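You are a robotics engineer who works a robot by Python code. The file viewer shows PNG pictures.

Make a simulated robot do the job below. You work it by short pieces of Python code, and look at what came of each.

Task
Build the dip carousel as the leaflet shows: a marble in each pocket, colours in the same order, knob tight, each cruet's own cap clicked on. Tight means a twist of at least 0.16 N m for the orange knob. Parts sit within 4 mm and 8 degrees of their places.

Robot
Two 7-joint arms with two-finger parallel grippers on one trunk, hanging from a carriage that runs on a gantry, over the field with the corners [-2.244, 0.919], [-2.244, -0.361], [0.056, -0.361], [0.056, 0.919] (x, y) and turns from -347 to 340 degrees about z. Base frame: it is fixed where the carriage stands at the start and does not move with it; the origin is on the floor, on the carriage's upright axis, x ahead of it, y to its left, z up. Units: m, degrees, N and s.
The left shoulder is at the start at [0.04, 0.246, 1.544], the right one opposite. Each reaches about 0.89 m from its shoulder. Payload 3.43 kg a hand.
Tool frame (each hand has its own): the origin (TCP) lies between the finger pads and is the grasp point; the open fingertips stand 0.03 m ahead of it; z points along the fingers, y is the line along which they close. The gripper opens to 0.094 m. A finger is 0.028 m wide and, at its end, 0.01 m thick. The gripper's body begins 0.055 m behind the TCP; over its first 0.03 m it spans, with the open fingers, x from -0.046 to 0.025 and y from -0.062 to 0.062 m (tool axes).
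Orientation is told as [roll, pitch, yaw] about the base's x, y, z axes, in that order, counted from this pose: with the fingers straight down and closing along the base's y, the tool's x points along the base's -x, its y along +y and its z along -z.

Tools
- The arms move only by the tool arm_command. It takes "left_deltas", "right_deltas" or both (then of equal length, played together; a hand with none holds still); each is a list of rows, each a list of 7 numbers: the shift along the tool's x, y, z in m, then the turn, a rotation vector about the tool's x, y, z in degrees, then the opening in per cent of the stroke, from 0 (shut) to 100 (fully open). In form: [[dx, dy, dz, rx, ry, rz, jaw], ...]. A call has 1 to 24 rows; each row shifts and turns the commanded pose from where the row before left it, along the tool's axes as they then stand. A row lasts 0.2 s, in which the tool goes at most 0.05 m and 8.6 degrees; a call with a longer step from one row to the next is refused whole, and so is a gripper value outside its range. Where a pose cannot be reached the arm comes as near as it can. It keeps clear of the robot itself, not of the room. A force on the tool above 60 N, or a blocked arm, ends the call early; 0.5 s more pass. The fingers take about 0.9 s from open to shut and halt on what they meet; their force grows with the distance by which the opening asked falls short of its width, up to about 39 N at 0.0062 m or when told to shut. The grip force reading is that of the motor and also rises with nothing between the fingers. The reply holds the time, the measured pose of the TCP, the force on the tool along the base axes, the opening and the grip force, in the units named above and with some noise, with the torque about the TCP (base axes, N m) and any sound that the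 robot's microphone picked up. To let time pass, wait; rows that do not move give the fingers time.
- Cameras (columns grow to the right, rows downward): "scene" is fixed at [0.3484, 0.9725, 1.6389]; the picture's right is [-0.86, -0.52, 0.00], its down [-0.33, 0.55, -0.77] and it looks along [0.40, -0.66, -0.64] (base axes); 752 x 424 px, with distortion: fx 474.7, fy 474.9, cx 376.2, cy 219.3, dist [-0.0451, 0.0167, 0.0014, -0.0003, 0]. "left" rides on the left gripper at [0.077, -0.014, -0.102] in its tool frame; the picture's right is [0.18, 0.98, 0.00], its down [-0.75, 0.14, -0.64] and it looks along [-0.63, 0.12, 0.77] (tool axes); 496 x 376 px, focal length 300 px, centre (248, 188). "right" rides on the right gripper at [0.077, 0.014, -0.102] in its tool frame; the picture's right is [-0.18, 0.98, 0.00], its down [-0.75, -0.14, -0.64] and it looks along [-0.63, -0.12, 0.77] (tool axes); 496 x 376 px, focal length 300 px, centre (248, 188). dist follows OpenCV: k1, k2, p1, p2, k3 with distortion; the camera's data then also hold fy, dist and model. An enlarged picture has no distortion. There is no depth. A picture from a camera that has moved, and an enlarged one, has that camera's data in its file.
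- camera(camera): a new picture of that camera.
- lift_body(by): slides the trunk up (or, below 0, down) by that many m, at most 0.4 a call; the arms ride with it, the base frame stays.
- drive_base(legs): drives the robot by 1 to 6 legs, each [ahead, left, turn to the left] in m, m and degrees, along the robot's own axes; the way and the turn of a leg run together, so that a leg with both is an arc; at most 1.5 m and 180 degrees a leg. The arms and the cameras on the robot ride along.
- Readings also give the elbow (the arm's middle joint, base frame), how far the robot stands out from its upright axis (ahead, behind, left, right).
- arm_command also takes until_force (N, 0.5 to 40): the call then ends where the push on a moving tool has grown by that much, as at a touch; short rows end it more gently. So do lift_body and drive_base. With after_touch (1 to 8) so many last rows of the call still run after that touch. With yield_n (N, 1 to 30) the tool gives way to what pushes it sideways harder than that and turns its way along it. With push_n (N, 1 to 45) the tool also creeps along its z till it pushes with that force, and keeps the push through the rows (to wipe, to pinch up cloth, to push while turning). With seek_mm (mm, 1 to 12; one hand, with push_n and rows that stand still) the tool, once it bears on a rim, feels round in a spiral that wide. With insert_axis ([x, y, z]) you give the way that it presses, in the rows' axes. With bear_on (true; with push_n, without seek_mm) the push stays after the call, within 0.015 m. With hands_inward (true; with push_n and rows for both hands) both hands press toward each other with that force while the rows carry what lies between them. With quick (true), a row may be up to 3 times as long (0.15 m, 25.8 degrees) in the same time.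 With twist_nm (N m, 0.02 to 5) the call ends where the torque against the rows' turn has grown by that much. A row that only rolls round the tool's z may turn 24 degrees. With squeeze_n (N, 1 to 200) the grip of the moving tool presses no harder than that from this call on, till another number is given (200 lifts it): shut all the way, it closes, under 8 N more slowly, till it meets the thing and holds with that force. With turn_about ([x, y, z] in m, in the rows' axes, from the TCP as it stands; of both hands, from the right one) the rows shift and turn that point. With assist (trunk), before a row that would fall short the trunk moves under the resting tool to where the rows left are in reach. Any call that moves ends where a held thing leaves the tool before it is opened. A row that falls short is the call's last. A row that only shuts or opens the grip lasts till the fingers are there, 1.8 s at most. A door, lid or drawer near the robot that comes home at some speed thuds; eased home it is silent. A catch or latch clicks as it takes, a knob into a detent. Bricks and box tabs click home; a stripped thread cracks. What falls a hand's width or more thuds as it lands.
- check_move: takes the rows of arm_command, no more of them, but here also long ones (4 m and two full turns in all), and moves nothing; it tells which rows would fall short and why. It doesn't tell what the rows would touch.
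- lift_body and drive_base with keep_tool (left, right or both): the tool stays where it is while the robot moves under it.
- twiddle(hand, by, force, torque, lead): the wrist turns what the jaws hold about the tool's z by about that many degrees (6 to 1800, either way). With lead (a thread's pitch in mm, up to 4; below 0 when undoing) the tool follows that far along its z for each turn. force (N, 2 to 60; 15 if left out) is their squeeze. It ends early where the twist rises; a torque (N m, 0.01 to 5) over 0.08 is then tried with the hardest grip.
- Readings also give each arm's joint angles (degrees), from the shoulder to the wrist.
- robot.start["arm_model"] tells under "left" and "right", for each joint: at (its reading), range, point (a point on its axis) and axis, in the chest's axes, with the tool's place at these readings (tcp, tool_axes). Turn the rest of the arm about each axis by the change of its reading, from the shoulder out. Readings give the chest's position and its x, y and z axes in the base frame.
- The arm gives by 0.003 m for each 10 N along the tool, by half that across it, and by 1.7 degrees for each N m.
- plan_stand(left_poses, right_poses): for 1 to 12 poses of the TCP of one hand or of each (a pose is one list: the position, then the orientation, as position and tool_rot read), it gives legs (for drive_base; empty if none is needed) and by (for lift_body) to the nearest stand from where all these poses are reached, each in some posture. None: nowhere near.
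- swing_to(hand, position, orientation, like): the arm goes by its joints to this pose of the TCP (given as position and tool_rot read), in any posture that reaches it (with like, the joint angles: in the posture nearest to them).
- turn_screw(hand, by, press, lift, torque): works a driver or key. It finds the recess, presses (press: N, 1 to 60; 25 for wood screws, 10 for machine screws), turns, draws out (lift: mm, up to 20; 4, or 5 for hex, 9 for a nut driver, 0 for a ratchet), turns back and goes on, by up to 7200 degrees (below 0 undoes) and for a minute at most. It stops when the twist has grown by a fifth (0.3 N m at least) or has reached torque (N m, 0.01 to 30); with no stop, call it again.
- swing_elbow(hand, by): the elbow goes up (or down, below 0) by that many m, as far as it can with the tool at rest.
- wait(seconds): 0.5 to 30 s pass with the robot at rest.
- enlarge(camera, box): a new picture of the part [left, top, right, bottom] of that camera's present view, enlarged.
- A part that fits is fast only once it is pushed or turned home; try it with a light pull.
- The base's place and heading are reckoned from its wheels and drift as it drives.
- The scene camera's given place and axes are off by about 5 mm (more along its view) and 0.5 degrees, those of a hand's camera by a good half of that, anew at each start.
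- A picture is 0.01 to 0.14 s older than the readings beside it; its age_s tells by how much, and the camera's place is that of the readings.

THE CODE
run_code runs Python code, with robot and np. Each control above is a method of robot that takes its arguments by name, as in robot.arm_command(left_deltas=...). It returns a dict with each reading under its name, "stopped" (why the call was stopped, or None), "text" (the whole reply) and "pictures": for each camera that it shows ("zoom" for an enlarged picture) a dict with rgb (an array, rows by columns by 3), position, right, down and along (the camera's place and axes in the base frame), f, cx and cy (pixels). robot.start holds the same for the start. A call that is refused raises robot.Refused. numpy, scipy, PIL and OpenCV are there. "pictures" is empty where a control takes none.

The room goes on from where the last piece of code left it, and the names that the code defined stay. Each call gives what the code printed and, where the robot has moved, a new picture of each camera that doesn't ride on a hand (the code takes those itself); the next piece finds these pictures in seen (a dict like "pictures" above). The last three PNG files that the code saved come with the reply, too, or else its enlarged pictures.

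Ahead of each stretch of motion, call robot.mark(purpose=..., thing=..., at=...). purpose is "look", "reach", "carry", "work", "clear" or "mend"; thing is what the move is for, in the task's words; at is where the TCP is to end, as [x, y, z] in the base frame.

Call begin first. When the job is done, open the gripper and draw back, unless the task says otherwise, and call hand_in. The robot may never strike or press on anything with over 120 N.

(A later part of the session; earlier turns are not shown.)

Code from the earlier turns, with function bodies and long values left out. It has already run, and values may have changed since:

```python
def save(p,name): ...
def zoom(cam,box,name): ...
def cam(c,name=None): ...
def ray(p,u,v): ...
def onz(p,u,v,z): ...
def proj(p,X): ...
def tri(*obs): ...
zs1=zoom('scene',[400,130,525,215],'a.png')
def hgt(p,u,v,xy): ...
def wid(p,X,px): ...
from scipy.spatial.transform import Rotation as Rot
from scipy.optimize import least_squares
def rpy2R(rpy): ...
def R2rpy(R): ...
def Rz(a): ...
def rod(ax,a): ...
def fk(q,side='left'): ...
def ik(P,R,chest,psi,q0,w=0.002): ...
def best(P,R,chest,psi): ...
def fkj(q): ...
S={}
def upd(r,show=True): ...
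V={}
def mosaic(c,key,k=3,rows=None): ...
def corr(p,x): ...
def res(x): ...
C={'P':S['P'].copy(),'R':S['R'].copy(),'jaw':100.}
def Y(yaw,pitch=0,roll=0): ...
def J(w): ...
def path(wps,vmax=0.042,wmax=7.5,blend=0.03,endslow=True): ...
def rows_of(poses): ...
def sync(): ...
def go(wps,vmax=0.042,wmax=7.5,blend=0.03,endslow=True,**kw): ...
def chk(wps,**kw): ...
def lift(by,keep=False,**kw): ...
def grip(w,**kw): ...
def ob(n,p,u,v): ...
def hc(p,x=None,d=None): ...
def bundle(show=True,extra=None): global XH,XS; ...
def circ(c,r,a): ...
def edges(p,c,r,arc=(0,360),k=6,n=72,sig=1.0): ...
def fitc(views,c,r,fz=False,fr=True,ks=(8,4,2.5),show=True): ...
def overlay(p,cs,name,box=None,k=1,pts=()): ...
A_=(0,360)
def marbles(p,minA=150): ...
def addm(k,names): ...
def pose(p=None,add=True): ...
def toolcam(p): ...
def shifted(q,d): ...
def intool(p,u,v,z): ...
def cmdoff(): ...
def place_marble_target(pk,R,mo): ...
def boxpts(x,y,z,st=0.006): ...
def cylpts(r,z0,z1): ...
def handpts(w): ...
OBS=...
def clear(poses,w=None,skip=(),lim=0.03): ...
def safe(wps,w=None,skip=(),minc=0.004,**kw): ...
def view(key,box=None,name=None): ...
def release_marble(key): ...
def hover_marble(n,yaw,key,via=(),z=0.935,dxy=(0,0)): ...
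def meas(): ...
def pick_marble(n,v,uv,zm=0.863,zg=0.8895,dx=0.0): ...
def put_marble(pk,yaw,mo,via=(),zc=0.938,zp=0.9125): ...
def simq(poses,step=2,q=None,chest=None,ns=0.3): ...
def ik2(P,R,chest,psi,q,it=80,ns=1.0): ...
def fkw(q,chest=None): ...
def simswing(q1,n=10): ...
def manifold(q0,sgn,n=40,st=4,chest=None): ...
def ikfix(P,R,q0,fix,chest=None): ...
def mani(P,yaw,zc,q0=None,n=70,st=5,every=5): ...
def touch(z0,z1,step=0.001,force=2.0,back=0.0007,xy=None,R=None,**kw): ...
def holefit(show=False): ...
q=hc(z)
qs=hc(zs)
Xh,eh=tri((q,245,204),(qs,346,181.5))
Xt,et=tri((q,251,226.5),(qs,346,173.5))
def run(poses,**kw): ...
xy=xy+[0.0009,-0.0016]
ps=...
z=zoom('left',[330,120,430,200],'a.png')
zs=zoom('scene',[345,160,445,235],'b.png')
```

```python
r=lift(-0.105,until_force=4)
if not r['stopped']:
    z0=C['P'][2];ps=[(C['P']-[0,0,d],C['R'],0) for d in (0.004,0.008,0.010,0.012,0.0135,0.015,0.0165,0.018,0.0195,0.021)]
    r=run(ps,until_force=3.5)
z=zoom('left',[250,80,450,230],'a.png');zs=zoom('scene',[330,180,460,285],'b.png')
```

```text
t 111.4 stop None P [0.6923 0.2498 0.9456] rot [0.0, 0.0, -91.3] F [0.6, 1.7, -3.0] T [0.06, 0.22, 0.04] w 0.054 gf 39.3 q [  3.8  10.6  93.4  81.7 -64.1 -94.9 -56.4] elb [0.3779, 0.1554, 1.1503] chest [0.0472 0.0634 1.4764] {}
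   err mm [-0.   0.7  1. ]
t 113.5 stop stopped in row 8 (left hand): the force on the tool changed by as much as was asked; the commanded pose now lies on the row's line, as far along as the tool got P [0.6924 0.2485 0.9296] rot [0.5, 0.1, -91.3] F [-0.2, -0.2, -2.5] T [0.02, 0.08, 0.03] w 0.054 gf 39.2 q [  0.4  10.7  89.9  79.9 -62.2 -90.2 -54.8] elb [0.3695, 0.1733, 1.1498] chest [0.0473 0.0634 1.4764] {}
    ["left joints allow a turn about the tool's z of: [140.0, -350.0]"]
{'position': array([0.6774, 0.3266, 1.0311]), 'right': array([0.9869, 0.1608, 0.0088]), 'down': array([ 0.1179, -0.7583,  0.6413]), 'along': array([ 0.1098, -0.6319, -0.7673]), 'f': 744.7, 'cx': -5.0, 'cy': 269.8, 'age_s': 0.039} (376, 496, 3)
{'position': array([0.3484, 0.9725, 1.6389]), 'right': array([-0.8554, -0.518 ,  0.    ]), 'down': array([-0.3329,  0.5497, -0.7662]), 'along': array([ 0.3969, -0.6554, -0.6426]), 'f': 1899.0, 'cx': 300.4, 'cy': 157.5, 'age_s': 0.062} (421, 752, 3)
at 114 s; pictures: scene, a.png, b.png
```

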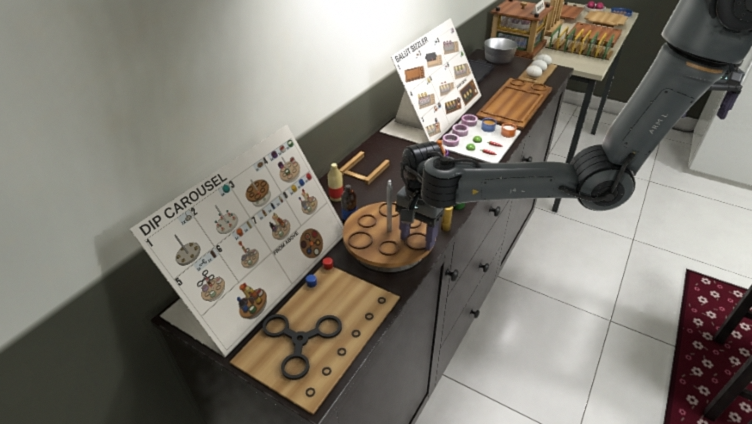

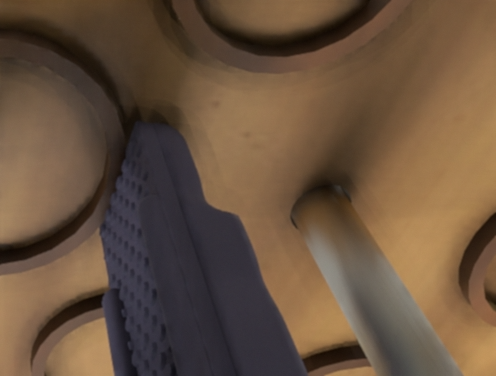

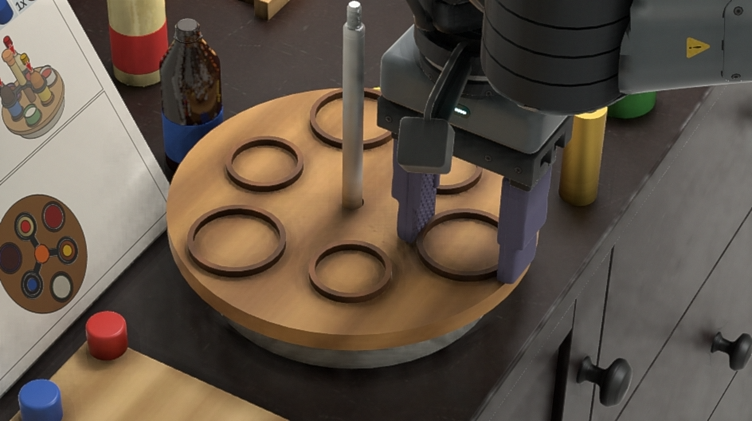

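```python
robot.mark(purpose='clear',thing='tray',at=[0.692,0.249,0.975])
grip(0.066)
vt=view('h17',None,'b.png')
g=np.array([0.698,0.006])
robot.mark(purpose='reach',thing='green bowl',at=[0.698,0.006,0.889])
wp=[([C['P'][0],C['P'][1],0.975],),([0.715,0.125,0.982],Y(-102)),([0.705,0.05,0.975],Y(-110)),([g[0],g[1],0.94],Y(-112),J(0.07))]
simq(path(wp,blend=0.025,vmax=0.035),step=3)
safe(wp,blend=0.025,vmax=0.035)
v=view('h18',None,'a.png')
zs=zoom('scene',[330,180,460,285],'c.png')
```

```text
t 115.1 stop None P [0.6909 0.2499 0.9306] rot [0.0, -0.2, -91.4] F [1.1, 0.5, 0.6] T [-0.03, 0.0, -0.04] w 0.066 gf 0.1 q [  0.9  10.9  90.7  79.5 -62.6 -91.  -55.2] elb [0.3762, 0.1718, 1.1506] chest [0.0473 0.0634 1.4765] {}
   rows 1 err mm [-1.4  0.8  1. ] deg [-0.2   0.01  0.1 ] [0.29, 0.12, -0.36] ["left joints allow a turn about the tool's z of: [140.0, -350.0]"]
0 [0.692 0.249 0.947] [  4.  11.  93.  82. -63. -95. -57.] 0.0 0.0 elb [0.38 0.16 1.15] j5 [0.628 0.293 1.13 ]
3 [0.707 0.168 0.98 ] [  12.    7.   87.   88.  -60. -103.  -61.] 0.0 0.0 elb [0.38 0.11 1.15] j5 [0.646 0.214 1.152]
6 [0.707 0.065 0.976] [  12.    5.   71.   88.  -56. -101.  -59.] 0.0 0.0 elb [0.37 0.09 1.15] j5 [0.657 0.123 1.151]
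9 [0.698 0.006 0.94 ] [  8.   8.  56.  81. -52. -93. -53.] 0.0 0.0 elb [0.38 0.11 1.15] j5 [0.658 0.073 1.126]
clear {'post/body': (0.0137, 2), 'post/fingers': (0.0152, 1), 'gold/fingers': (0.0268, 6)}
t 117.6 stop None P [0.6982 0.0076 0.943 ] rot [-0.3, 0.0, -112.0] F [0.7, 0.3, 0.5] T [0.03, 0.01, 0.0] w 0.0699 gf 0.1 q [  8.8   8.7  58.1  79.2 -61.9 -93.4 -44.4] elb [0.3882, 0.1049, 1.1547] chest [0.0475 0.0633 1.4765] {}
   rows 10 err mm [0.2 1.6 3. ] deg [ 0.11  0.28 -0.  ]  ["left joints allow a turn about the tool's z of: [150.0, -340.0]"]
{'position': array([0.3484, 0.9725, 1.6389]), 'right': array([-0.8554, -0.518 ,  0.    ]), 'down': array([-0.3329,  0.5497, -0.7662]), 'along': array([ 0.3969, -0.6554, -0.6426]), 'f': 1899.0, 'cx': 300.4, 'cy': 157.5, 'age_s': 0.063} (421, 752, 3)
at 118 s; pictures: scene, b.png, a.png, c.png
```

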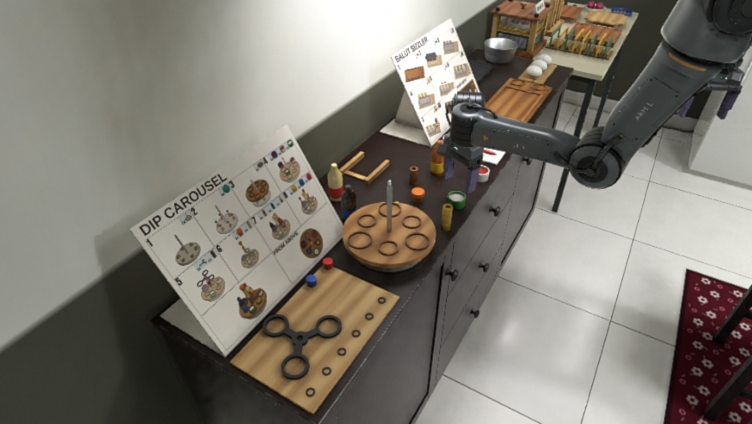

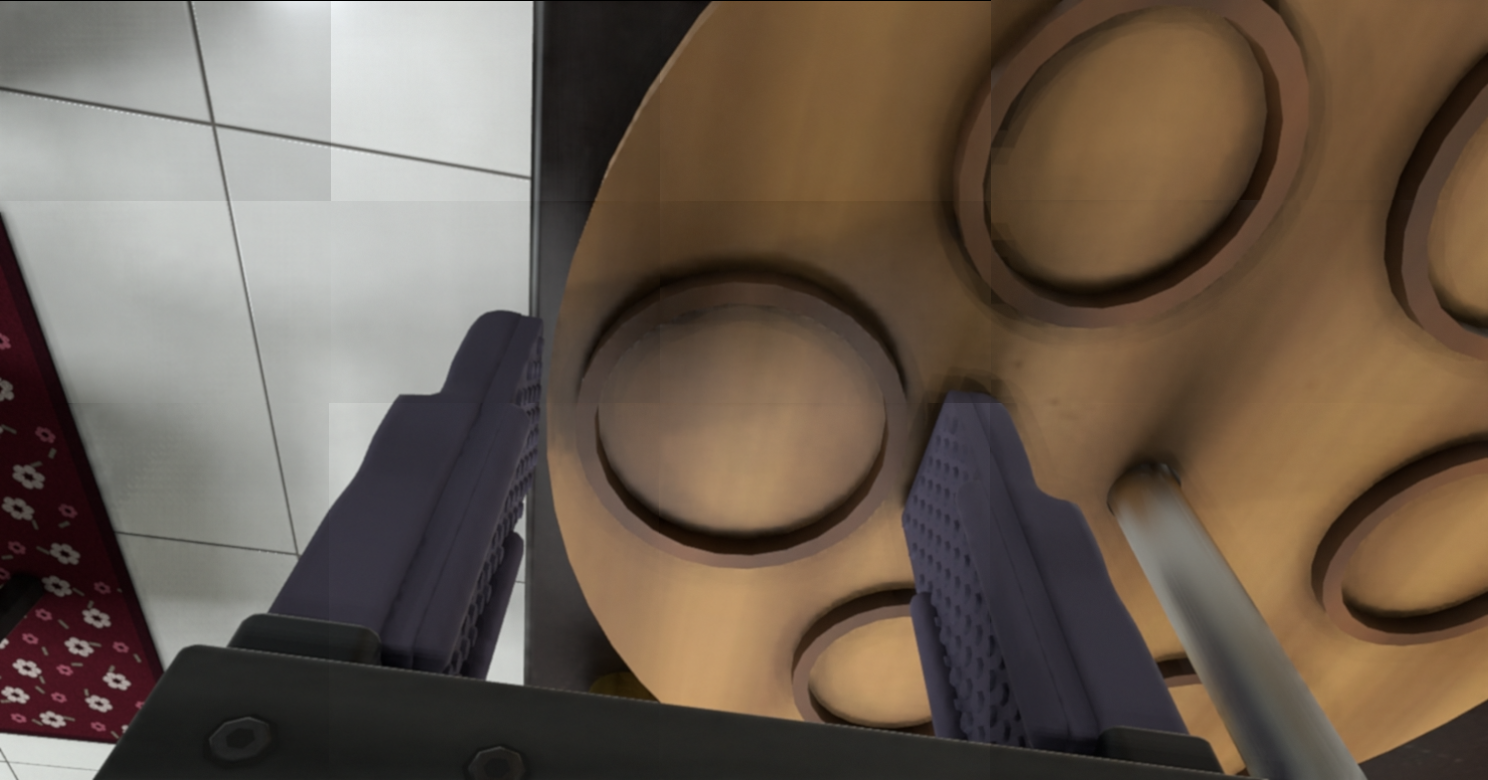

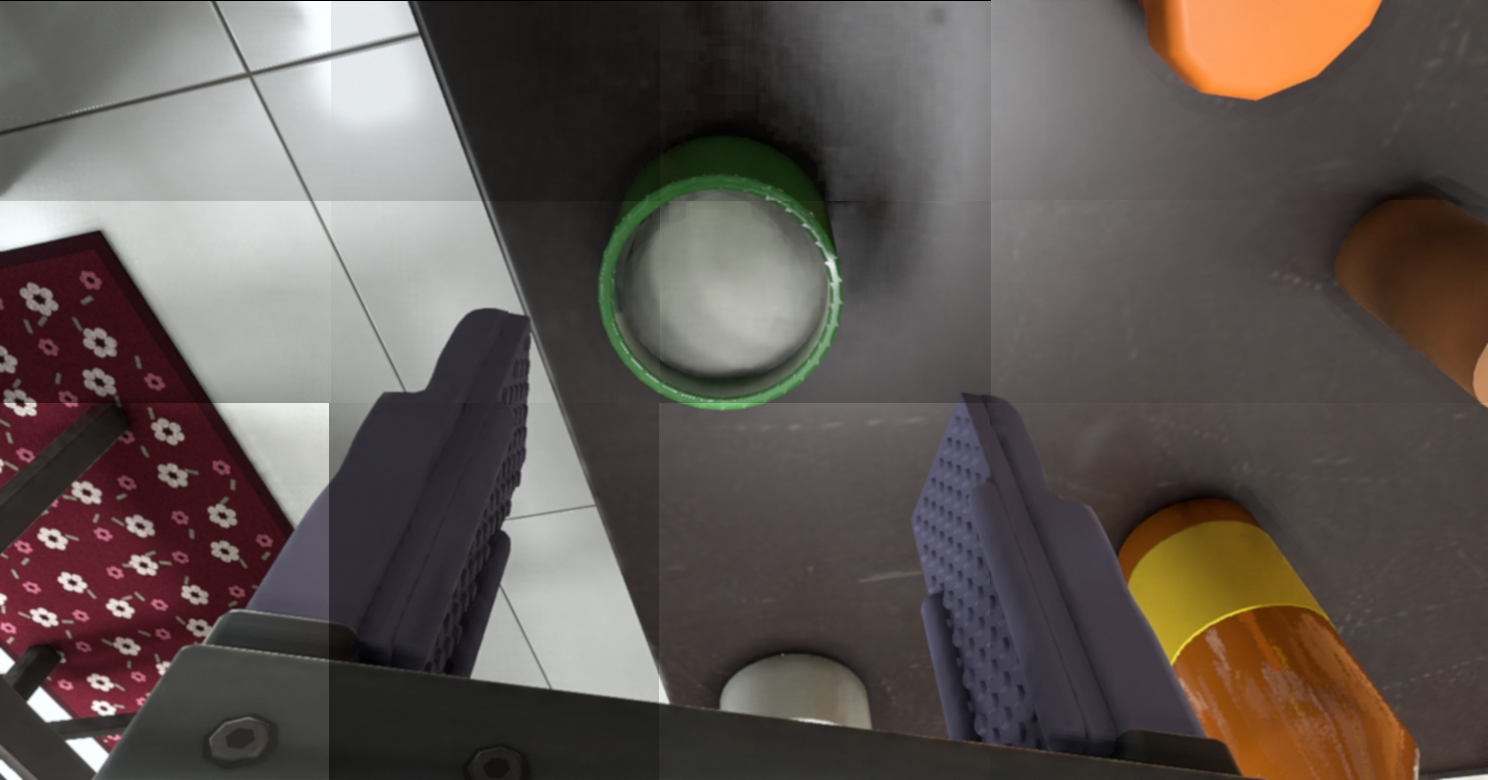

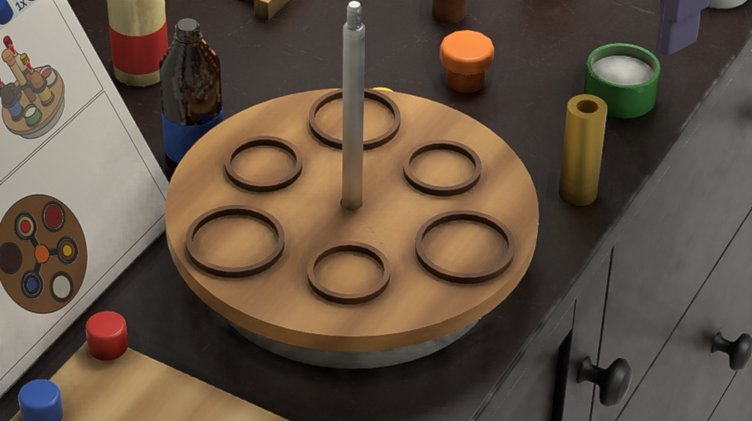

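```python
def fitmodel(views,model,x0,ks=(5,3,2),show=True,n=30):
    """model(x)-> list of (centre,r,side): side 'far','near' or 'all' as seen from the camera"""
    x=np.array(x0,float)
    for k in ks:
        E=[]
        for p in views:
            q=hc(p)
            for i,(c,r,side) in enumerate(model(x)):
                if (np.array(c)-q['position'])@q['along']<0.03: continue
                a=np.degrees(np.arctan2(c[1]-q['position'][1],c[0]-q['position'][0]))
                arc=dict(far=(a-85,a+85),near=(a+95,a+265),all=(0,360))[side]
                e=edges(p,c,r,arc,k,n=n*(2 if side=='all' else 1))
                if len(e): E.append((i,q['position'],q['along']+np.outer((e[:,0]-q['cx'])/q['f'],q['right'])+np.outer((e[:,1]-q['cy'])/q['f'],q['down'])))
        def f(x):
            M=model(x);o=[]
            for i,o_,d in E:
                c,r,_=M[i];X=o_+d*((c[2]-o_[2])/d[:,2])[:,None];o.append((np.linalg.norm(X[:,:2]-np.array(c[:2]),axis=1)-r)*1000)
            return np.concatenate(o)
        s=least_squares(f,x,loss='cauchy',f_scale=0.15,x_scale='jac');x=s.x
    if show: print('fit',x,'med',np.median(np.abs(s.fun)).round(2),'n',len(s.fun))
    return x
TD=dict(RL=0.077,RS=0.0638,lo=0.0285,li=0.0250,so=0.0238,si=0.0203,zt=0.8985,zr=0.9035)
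def ringpos(x,a): r=TD['RL'] if (a//60)%2==1 else TD['RS'];t=np.radians(a+x[2]);return np.array([x[0]+r*np.cos(t),x[1]+r*np.sin(t),TD['zr']])
def traymodel(x,which=(0,60,120,180,240,300),D=None):
    if len(x)>3: TD.update(zip(('RL','RS','lo','li','so','si'),x[3:9]))
    M=[(np.array([x[0],x[1],TD['zt']]),0.110,'far')]
    for a in which:
        c=ringpos(x,a);L=(a//60)%2==1;M+=[(c,TD['lo' if L else 'so'],'far'),(c,TD['li' if L else 'si'],'near')]
    return M
zT=robot.enlarge(camera='scene',box=[338,197,440,275])['pictures']['zoom']
x=fitmodel([zT],traymodel,[0.7682,0.247,-1.5,0.077,0.0638,0.0285,0.025,0.0238,0.0203],ks=(7,4,2));TX=x[:3]
overlay(zT,[(c,r) for c,r,_ in traymodel(TX)],'b.png',k=2)
fitmodel([V['h17']],traymodel,TX,ks=(10,5,3))
v=V['h18'];c0=onz(hc(v),721,291,0.875)
cg,rg=fitc([(v,(160,340)),(zs,(210,390))],c0,0.0245,fz=True,ks=(5,3,2))
overlay(v,[(cg,rg),(np.r_[cg[:2],0.85],rg)],'a.png',box=[520,80,950,460],k=2);print(v['tR'].T@(cg-v['tP']),v['tP'])
```

```text
fit [ 0.7687  0.2474 -1.3797  0.076   0.064   0.0282  0.0252  0.0213  0.0221] med 0.14 n 365
fit [ 0.7685  0.248  -0.6447] med 0.31 n 175
circle [0.6949 0.0163 0.8745] r 0.0243 med res mm 0.2 n 144
[ 0.0083 -0.0049  0.0667] [0.6966 0.0065 0.9412]
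at 118 s; pictures: b.png, a.png
```

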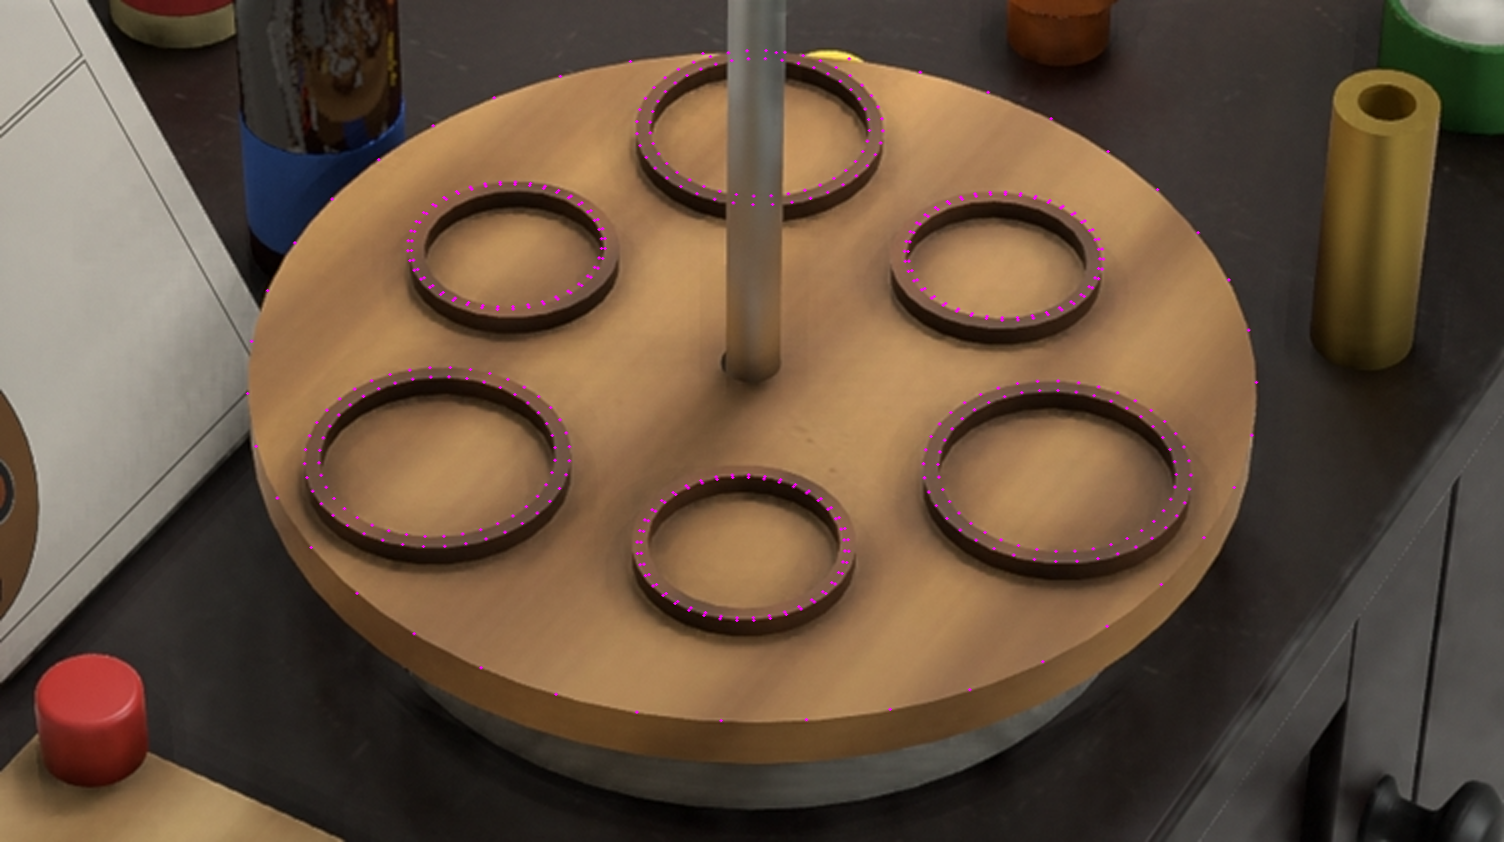

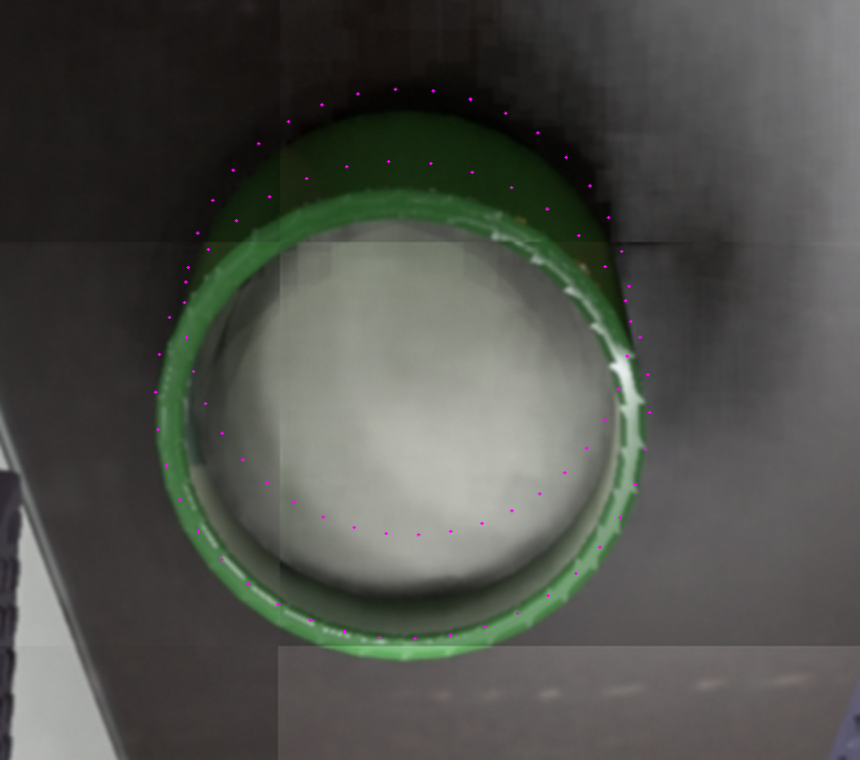

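```python
def fitbox(obs,z=None,r=None,z0=0.875):
    """obs: list of (picture,(umin,vmin,umax,vmax)) of a level circle; None entries are skipped"""
    p,b=obs[0];bb=[x for x in b];c0=onz(hc(p),np.mean([x for x in (b[0],b[2]) if x is not None]),np.mean([x for x in (b[1],b[3]) if x is not None]),z or z0);a=np.linspace(0,2*np.pi,360)
    def un(x): return np.r_[x[:2],z if z else x[2]],(r if r else x[3])
    def f(x):
        c,rr=un(x);o=[]
        for p,b in obs:
            uv=proj(hc(p),circ(c,rr,a));e=np.r_[uv.min(0),uv.max(0)];o+=[e[i]-b[i] for i in range(4) if b[i] is not None]
        return np.r_[o,(x[2]-c0[2])*1e-2,(x[3]-0.02)*1e-2]
    s=least_squares(f,np.r_[c0,0.02],x_scale=1e-3);c,rr=un(s.x);print('box',c,'r',round(rr,4),s.fun[:-2].round(1));return c,rr
cg,rg=fitbox([(v,(599,174.5,843,410)),(zs1,(300,302,392,356))])
cg,rg=fitc([(v,A_)],cg,rg,ks=(2,1.5))
overlay(v,[(cg,rg),(np.r_[cg[:2],0.85],rg)],'a.png',box=[520,80,950,460],k=2);print(v['tR'].T@(cg-v['tP']),v['tP'],C['P'])
TD.update(so=0.0235,si=0.0203,RS=0.063)
def tm2(x): TD.update(RL=x[3],RS=x[4]);return traymodel(x[:3])
x=fitmodel([zT],tm2,[*TX,0.076,0.063],ks=(3,2));TX=x[:3]
overlay(zT,[(c,r) for c,r,_ in traymodel(TX)],'b.png',k=2)
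xx=fitmodel([V['h17']],traymodel,TX,ks=(10,5,3));overlay(V['h17'],[(c,r) for c,r,_ in traymodel(xx)],'c.png')
```

```text
box [0.6946 0.0142 0.8754] r 0.0242 [-0.1 -0.   0.9 -0.9  2.2 -0.7  1.  -0.1]
circle [0.6945 0.0142 0.8754] r 0.0242 med res mm 0.02 n 72
[ 0.0063 -0.0046  0.0658] [0.6966 0.0065 0.9412] [0.698 0.006 0.94 ]
fit [ 0.7687  0.2475 -1.3894  0.076   0.062 ] med 0.11 n 358
fit [ 0.7678  0.2481 -1.1355] med 0.23 n 218
at 118 s; pictures: a.png, b.png, c.png
```

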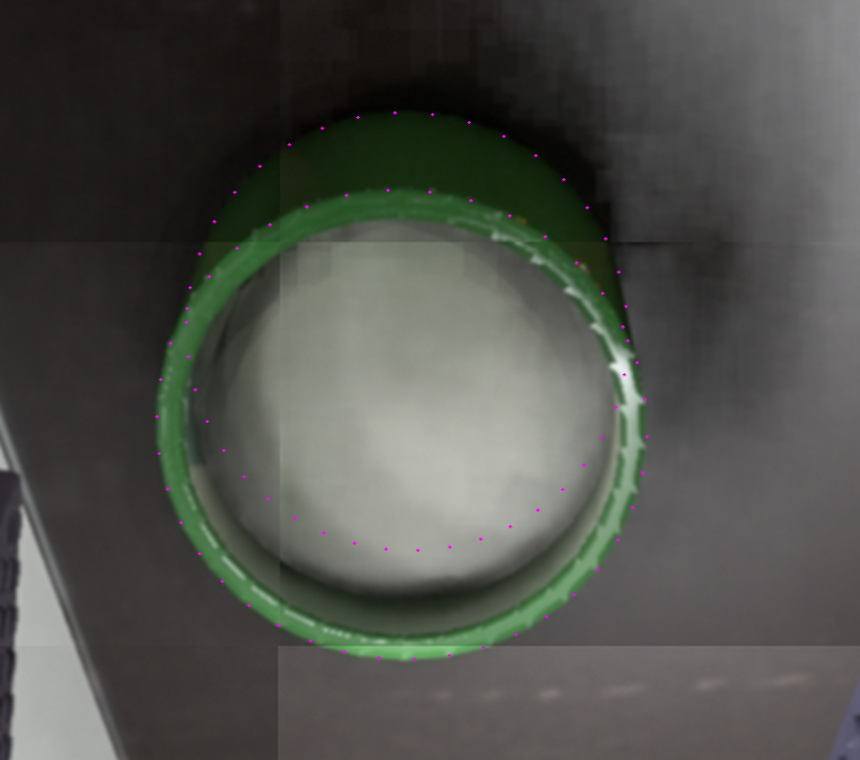

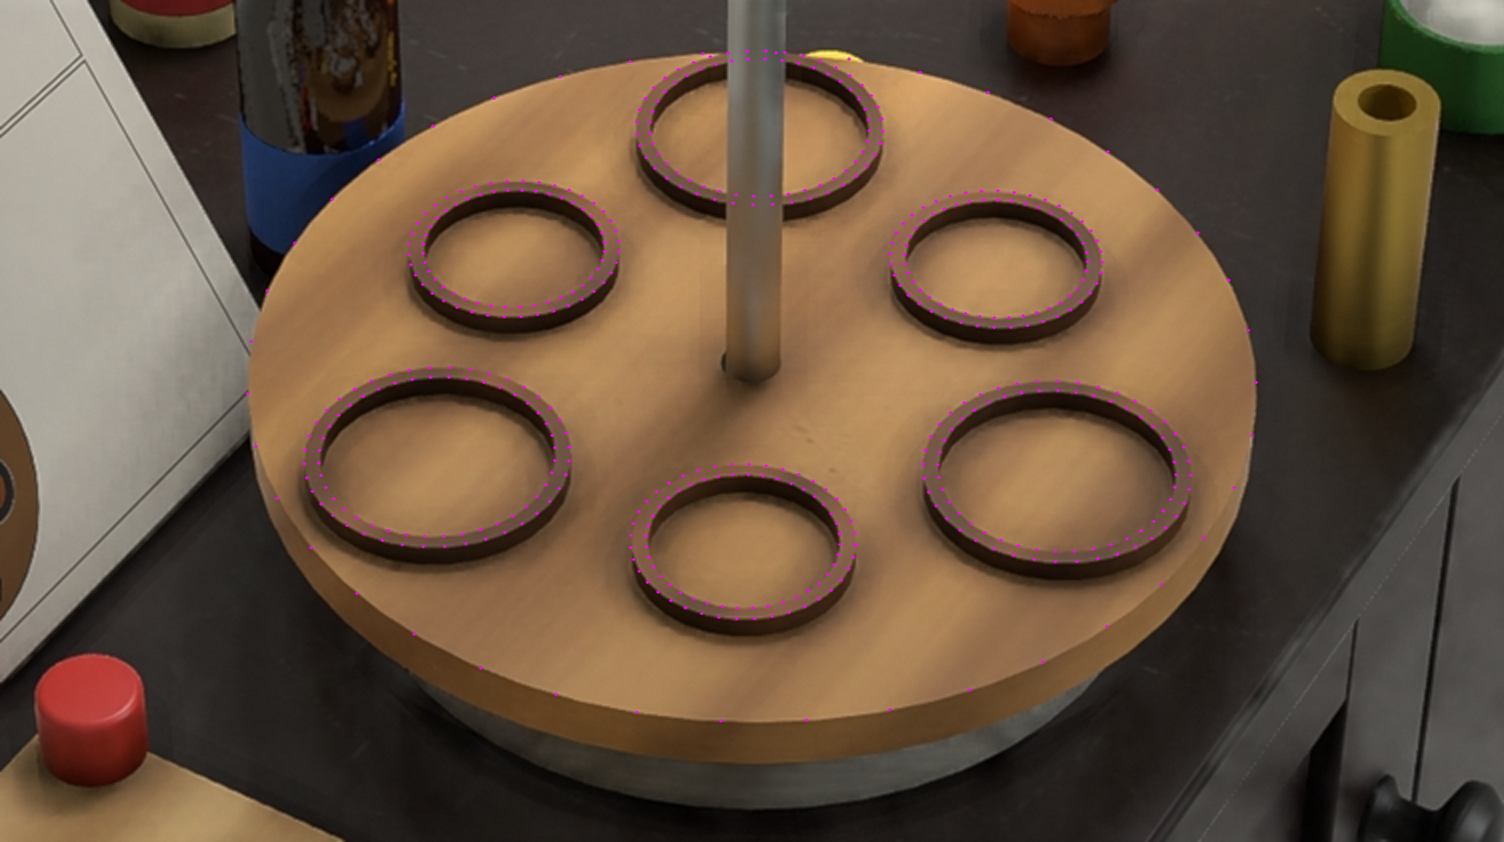

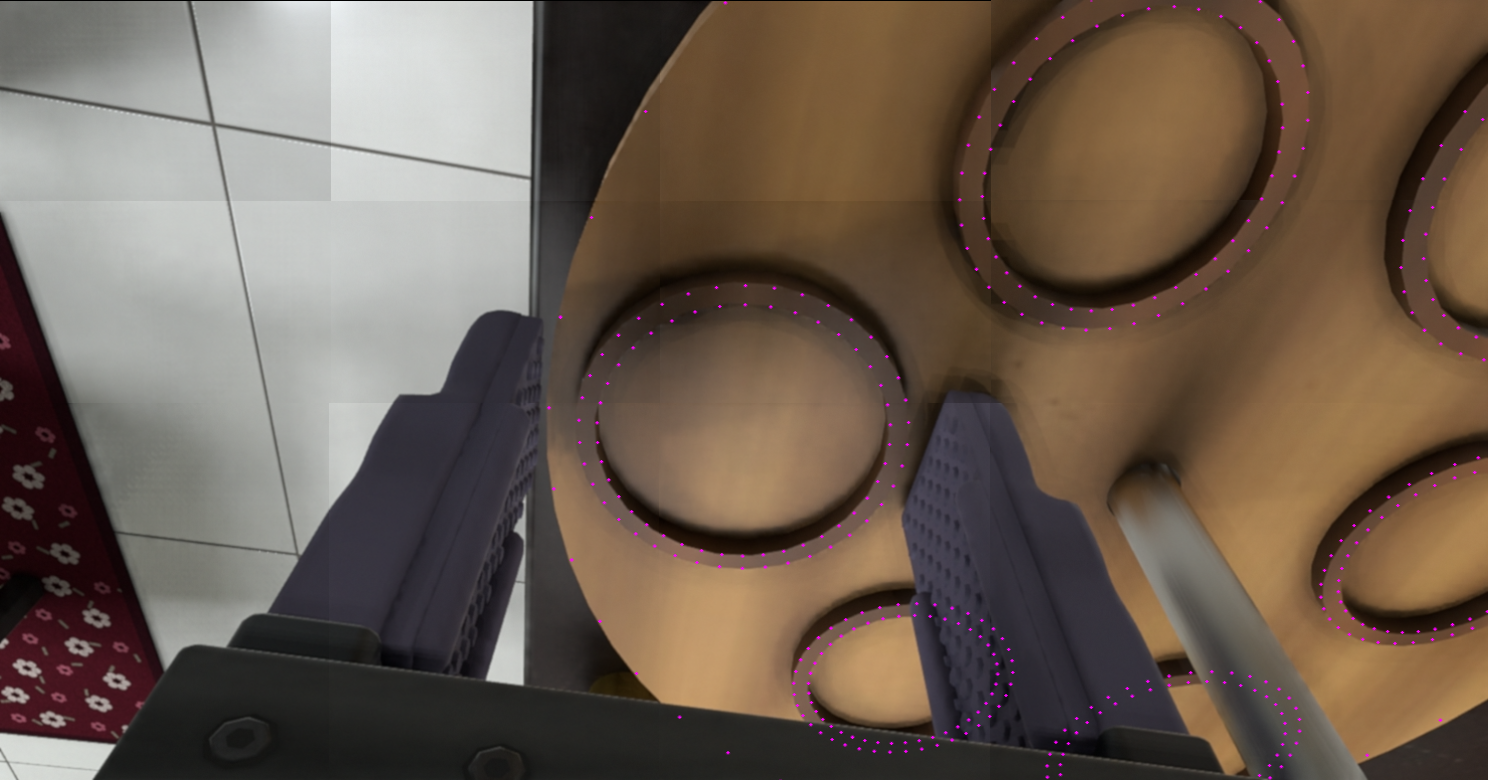

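```python
def inhand(zt_,r,box=[150,70,350,220],ks=(10,5,2),c0=(0,0),arcs=((-60,60),(120,240)),name='c.png'):
    """level circle at tool depth zt_, fitted on the arcs facing to and from the camera"""
    z=robot.enlarge(camera='left',box=box)['pictures']['zoom'];P,R=pose(z);z['tP'],z['tR']=P,R
    a=np.degrees(np.arctan2(R[1,0],R[0,0]));c,rr=fitc([(z,(a+x,a+y)) for x,y in arcs],P+R@np.array([*c0,zt_]),r,fr=False,ks=ks,show=False)
    overlay(z,[(c,r)],name,k=1.5);o=R.T@(c-P);print('in hand',o);return o
def grab(c,v,zg,force=15,vmax=0.02):
    t=c+(C['P']-(2*v['tP']+S['P'])/3)*0+(C['P']-v['tP'])
    go([([t[0],t[1],zg+0.022],),([t[0],t[1],zg],)],vmax=vmax)
    r=grip(0,squeeze_n=force);return meas()
P=grab(np.array([0.6950,0.0142,0.875]),v,0.8900)
bo=inhand(P[2]-0.875,0.0242);BZ=P[2]-0.8495;print(BZ)
```

```text
t 118.7 stop None P [0.6949 0.0135 0.8929] rot [-0.2, -0.1, -112.0] F [0.2, -0.7, 0.7] T [-0.01, 0.0, -0.04] w 0.0699 gf 0.0 q [  2.3  14.4  48.1  71.7 -54.5 -80.3 -43. ] elb [0.3958, 0.1507, 1.1547] chest [0.0473 0.0634 1.4765] {}
   rows 4 err mm [-1.5 -0.2  2.9] deg [-0.02  0.22 -0.  ]  ["left joints allow a turn about the tool's z of: [200.0, -360.0]"]
t 120.5 stop None P [0.6952 0.0136 0.8929] rot [-0.2, -0.1, -112.0] F [-0.4, 0.3, -0.3] T [0.0, 0.04, -0.01] w 0.047 gf 15.2 q [  2.3  14.4  48.1  71.7 -54.5 -80.3 -43. ] elb [0.3958, 0.1507, 1.1547] chest [0.0474 0.0634 1.4765] {}
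   rows 1 err mm [-1.2 -0.1  2.9] deg [-0.02  0.22 -0.  ] [-0.05, -0.01, -0.05] ["left joints allow a turn about the tool's z of: [200.0, -360.0]"]
in hand [0.     0.001  0.0175]
0.0430080265189795
at 121 s; pictures: scene, c.png
```

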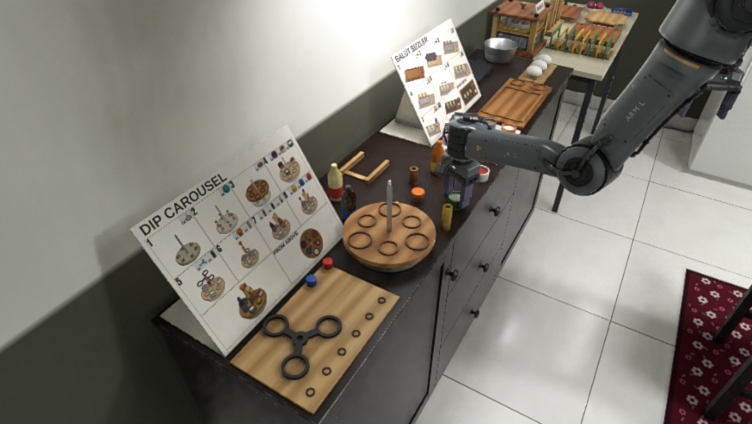

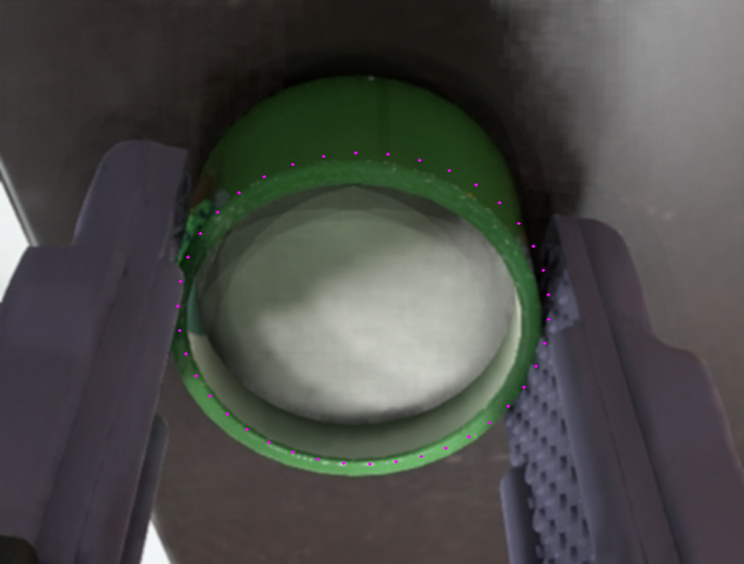

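```python
def resync(w=1.0):
    m=meas();C['P']=C['P']+w*(m-C['P']);return m
def inbox(z,b,zt_,r=None):
    P,R=pose(z,False);c,rr=fitbox([(z,b)],z=P[2]-zt_,r=r);return R.T@(c-P)
z=robot.enlarge(camera='left',box=[150,70,350,220])['pictures']['zoom']
bo=inbox(z,np.array([172,160,541,475])/1.5,0.0175);print(bo)
resync()
def bowl_over(a,yaw,bo,BZ,via,gap=0.004,zc=0.985,**kw):
    R=Y(yaw);t=ringpos(TX,a)-R@np.array([bo[0],bo[1],0]);zh=TD['zr']+BZ+gap
    safe([([C['P'][0],C['P'][1],zc],)]+via+[([t[0],t[1],zh+0.022],R),([t[0],t[1],zh],)],w=0.048,blend=0.025,vmax=0.03,**kw)
    v=robot.enlarge(camera='left',box=[130,40,370,222])['pictures']['zoom'];v['tP'],v['tR']=pose(v)
    zs=robot.enlarge(camera='scene',box=[338,197,440,275])['pictures']['zoom']
    c=ringpos(TX,a);b=v['tP']+v['tR']@np.array([bo[0],bo[1],BZ])
    overlay(v,[(c,0.0282),(c,0.025)],'a.png',k=2);overlay(zs,[(c,0.0282),(c,0.025)],'b.png',k=1.5);print('bowl bottom',b,'ring',c,S['P'],v['tP']);return v,zs
robot.mark(purpose='carry',thing='green bowl',at=[0.693,0.249,0.942])
v,zs=bowl_over(180,-100,bo,BZ,[([0.715,0.11,0.992],Y(-108)),([0.693,0.20,0.985],Y(-102))])
```

```text
box [0.6956 0.0129 0.8746] r 0.0244 [-1.3  1.4  1.3 -1.7]
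[-0.0016  0.0005  0.0175]
clear {'post/body': (0.0163, 10), 'post/fingers': (0.0249, 10)}
t 123.6 stop None P [0.6942 0.2496 0.9502] rot [0.0, 0.0, -100.1] F [-0.7, -0.6, -0.3] T [-0.02, 0.02, 0.0] w 0.047 gf 14.8 q [  4.6  11.   94.5  81.9 -65.3 -96.  -65.1] elb [0.3849, 0.1535, 1.1505] chest [0.0473 0.0633 1.4765] {}
   rows 13 err mm [ 1.7 -1.4 -0.3] deg [ 0.   0.  -0.1]  ["left joints allow a turn about the tool's z of: [120.0, -350.0]"]
bowl bottom [0.694  0.2482 0.9068] ring [0.6927 0.2493 0.9035] [0.6942 0.2496 0.9502] [0.6938 0.2499 0.9498]
at 124 s; pictures: scene, a.png, b.png
```

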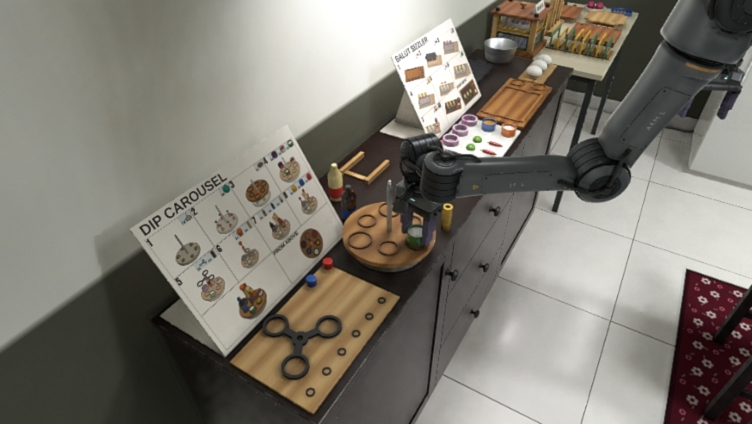

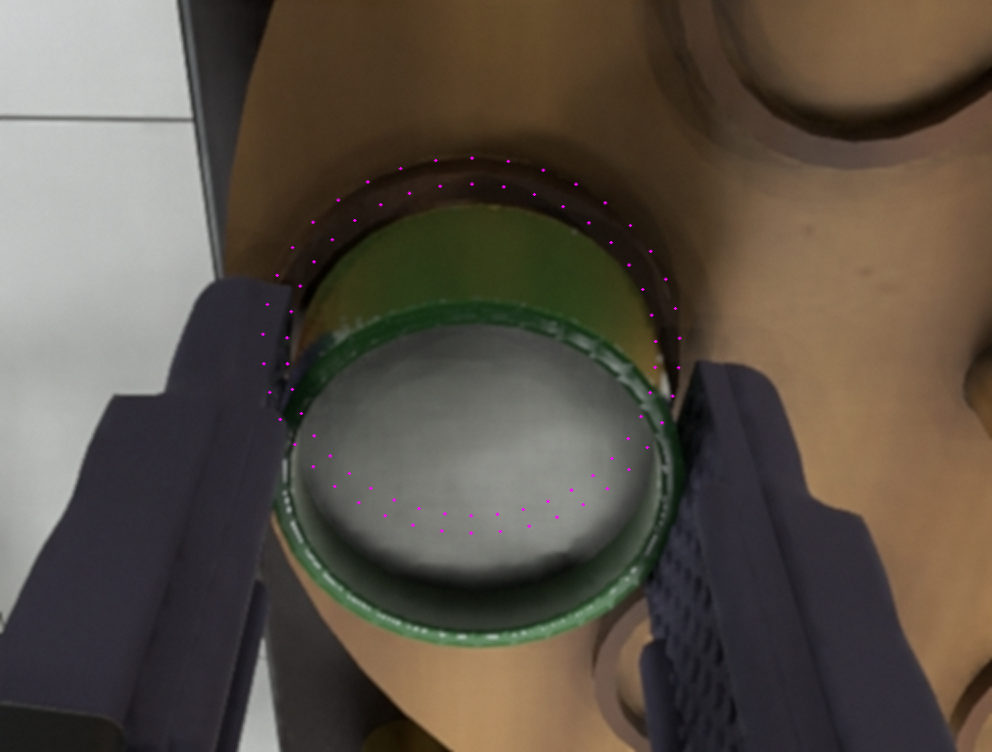

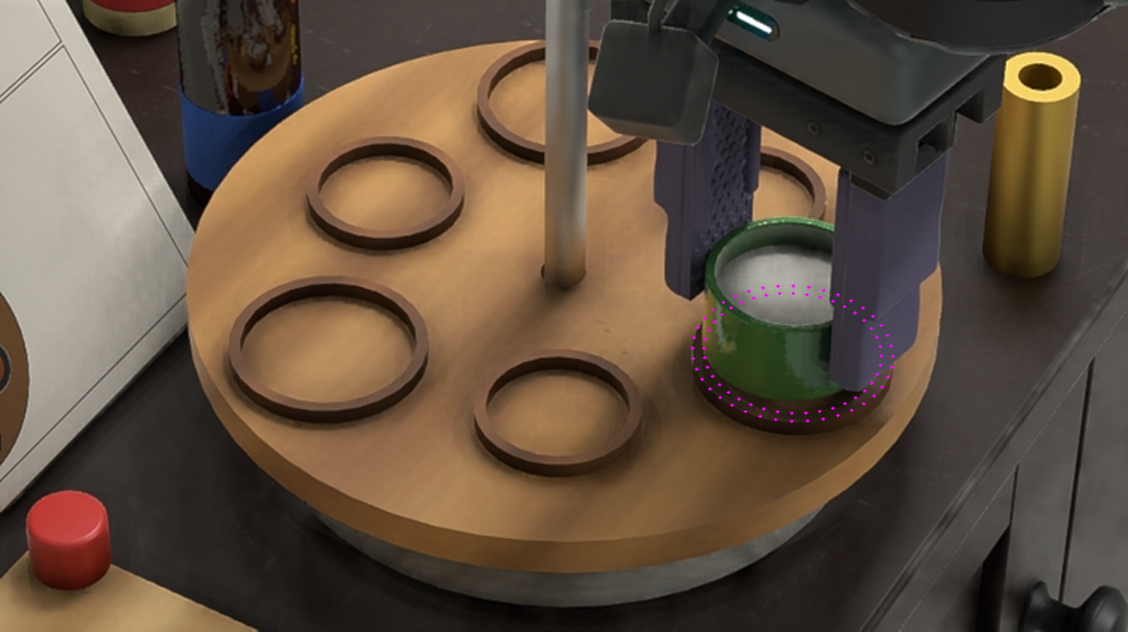

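```python
def seat(dxy,zseat,force=2.5,step=0.002,over=0.003,first=1,**kw):
    xy=C['P'][:2]+np.array(dxy);z0=C['P'][2];zc=zseat+(C['P'][2]-meas()[2])
    n=int(np.ceil((z0-zc+over)/step));ps=[(np.r_[xy,z0-0.0005],C['R'],C['jaw'])]*first+[(np.r_[xy,z0-0.0005-step*(i+1)],C['R'],C['jaw']) for i in range(n)]
    r=run(ps,until_force=force,**kw);m=meas();print('seat: z',m[2].round(4),'expected',round(zseat,4));return m[2]-zseat
d=seat((-0.0011,-0.0010),TD['zt']+BZ)
z=zoom('left',[130,40,370,222],'a.png');zs=zoom('scene',[385,215,445,265],'b.png')
```

```text
t 125.5 stop stopped in row 7 (left hand): the force on the tool changed by as much as was asked; the commanded pose now lies on the row's line, as far along as the tool got P [0.6918 0.2495 0.9411] rot [0.0, 0.0, -100.1] F [0.5, 0.3, 0.5] T [-0.01, 0.02, 0.02] w 0.047 gf 14.7 q [  2.9  10.9  92.8  80.9 -64.5 -93.8 -64.2] elb [0.3789, 0.1633, 1.1492] chest [0.0474 0.0634 1.4764] {}
    ["left joints allow a turn about the tool's z of: [120.0, -360.0]"]
seat: z 0.9414 expected 0.9415
{'position': array([0.6908, 0.3301, 1.0416]), 'right': array([1.    , 0.0098, 0.0002]), 'down': array([ 0.0074, -0.7661,  0.6427]), 'along': array([ 0.0065, -0.6426, -0.7662]), 'f': 620.4, 'cx': 243.9, 'cy': 305.8, 'age_s': 0.049} (376, 496, 3)
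{'position': array([0.3484, 0.9725, 1.6389]), 'right': array([-0.8554, -0.518 ,  0.    ]), 'down': array([-0.3329,  0.5497, -0.7662]), 'along': array([ 0.3969, -0.6554, -0.6426]), 'f': 3991.7, 'cx': 49.4, 'cy': 36.2, 'age_s': 0.104} (421, 752, 3)
at 125 s; pictures: scene, a.png, b.png
```

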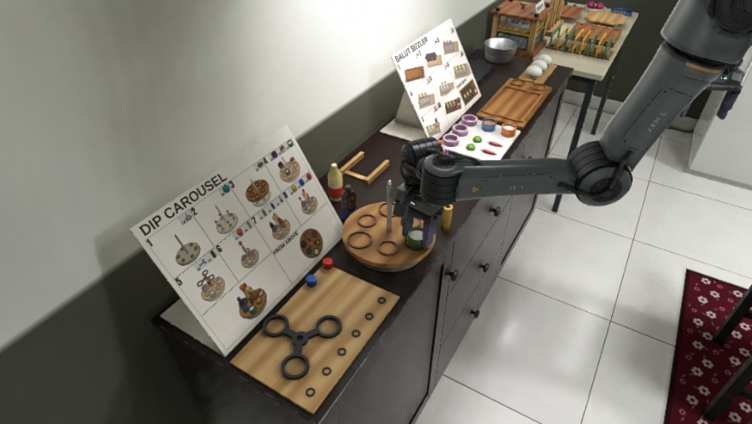

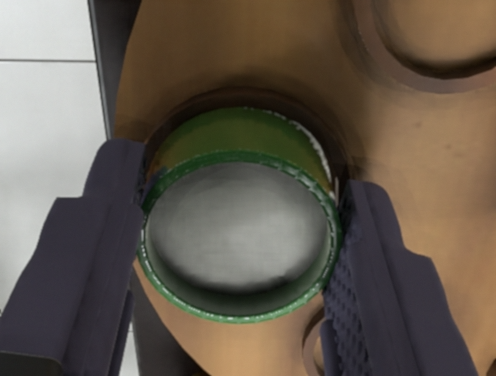

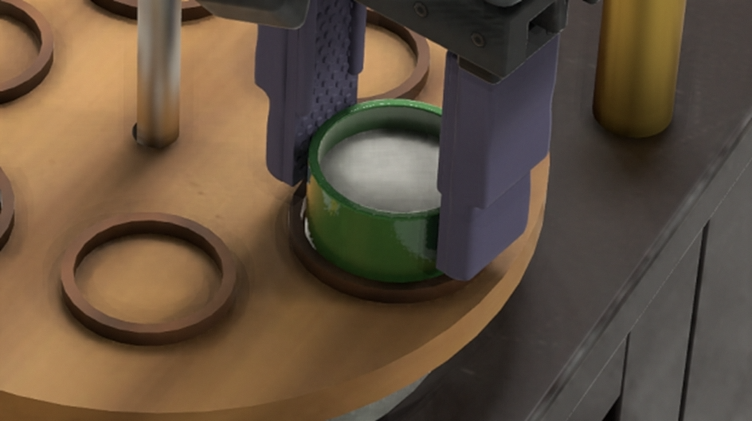

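```python
robot.mark(purpose='clear',thing='green bowl',at=[0.692,0.249,0.985])
grip(0.064);resync()
OBS['gbowl']=(*ringpos(TX,180)[:2],0.024,0.924)
w=np.array([0.6867,-0.1348])
robot.mark(purpose='reach',thing='white bowl',at=[w[0],w[1],0.891])
wp=[([C['P'][0],C['P'][1],0.985],),([0.712,0.125,0.987],Y(-110)),([0.70,-0.03,0.975],Y(-120)),([w[0],w[1],0.935],Y(-125),J(0.07))]
safe(wp,blend=0.025,vmax=0.038,skip=('gbowl',))
v=view('h19',None,'a.png')
```

```text
t 126.2 stop None P [0.6919 0.2495 0.941 ] rot [0.0, 0.0, -100.1] F [0.3, 0.4, 0.1] T [0.0, -0.02, -0.02] w 0.0644 gf 0.1 q [  2.9  10.9  92.8  80.9 -64.5 -93.8 -64.2] elb [0.3789, 0.1633, 1.1492] chest [0.0474 0.0634 1.4765] {}
   rows 1 err mm [ 0.5 -0.5 -0.1] deg [ 0.   0.  -0.1] [0.2, 0.02, 0.38] ["left joints allow a turn about the tool's z of: [120.0, -360.0]"]
clear {'post/body': (0.013, 1), 'post/fingers': (0.0163, 1)}
t 129.5 stop None P [ 0.6841 -0.1363  0.9348] rot [0.1, 0.1, -124.9] F [-0.1, 0.0, 0.3] T [-0.01, 0.0, 0.02] w 0.0732 gf 0.1 q [ 15.3  13.6  32.9  67.8 -50.3 -86.5 -45.8] elb [0.4243, 0.0772, 1.17] chest [0.0473 0.0634 1.4769] {}
   rows 13 err mm [-2.6 -1.5 -0.2] deg [ 0.02 -0.14  0.1 ]  ["left joints allow a turn about the tool's z of: [190.0, -360.0]"]
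at 130 s; pictures: scene, a.png
```

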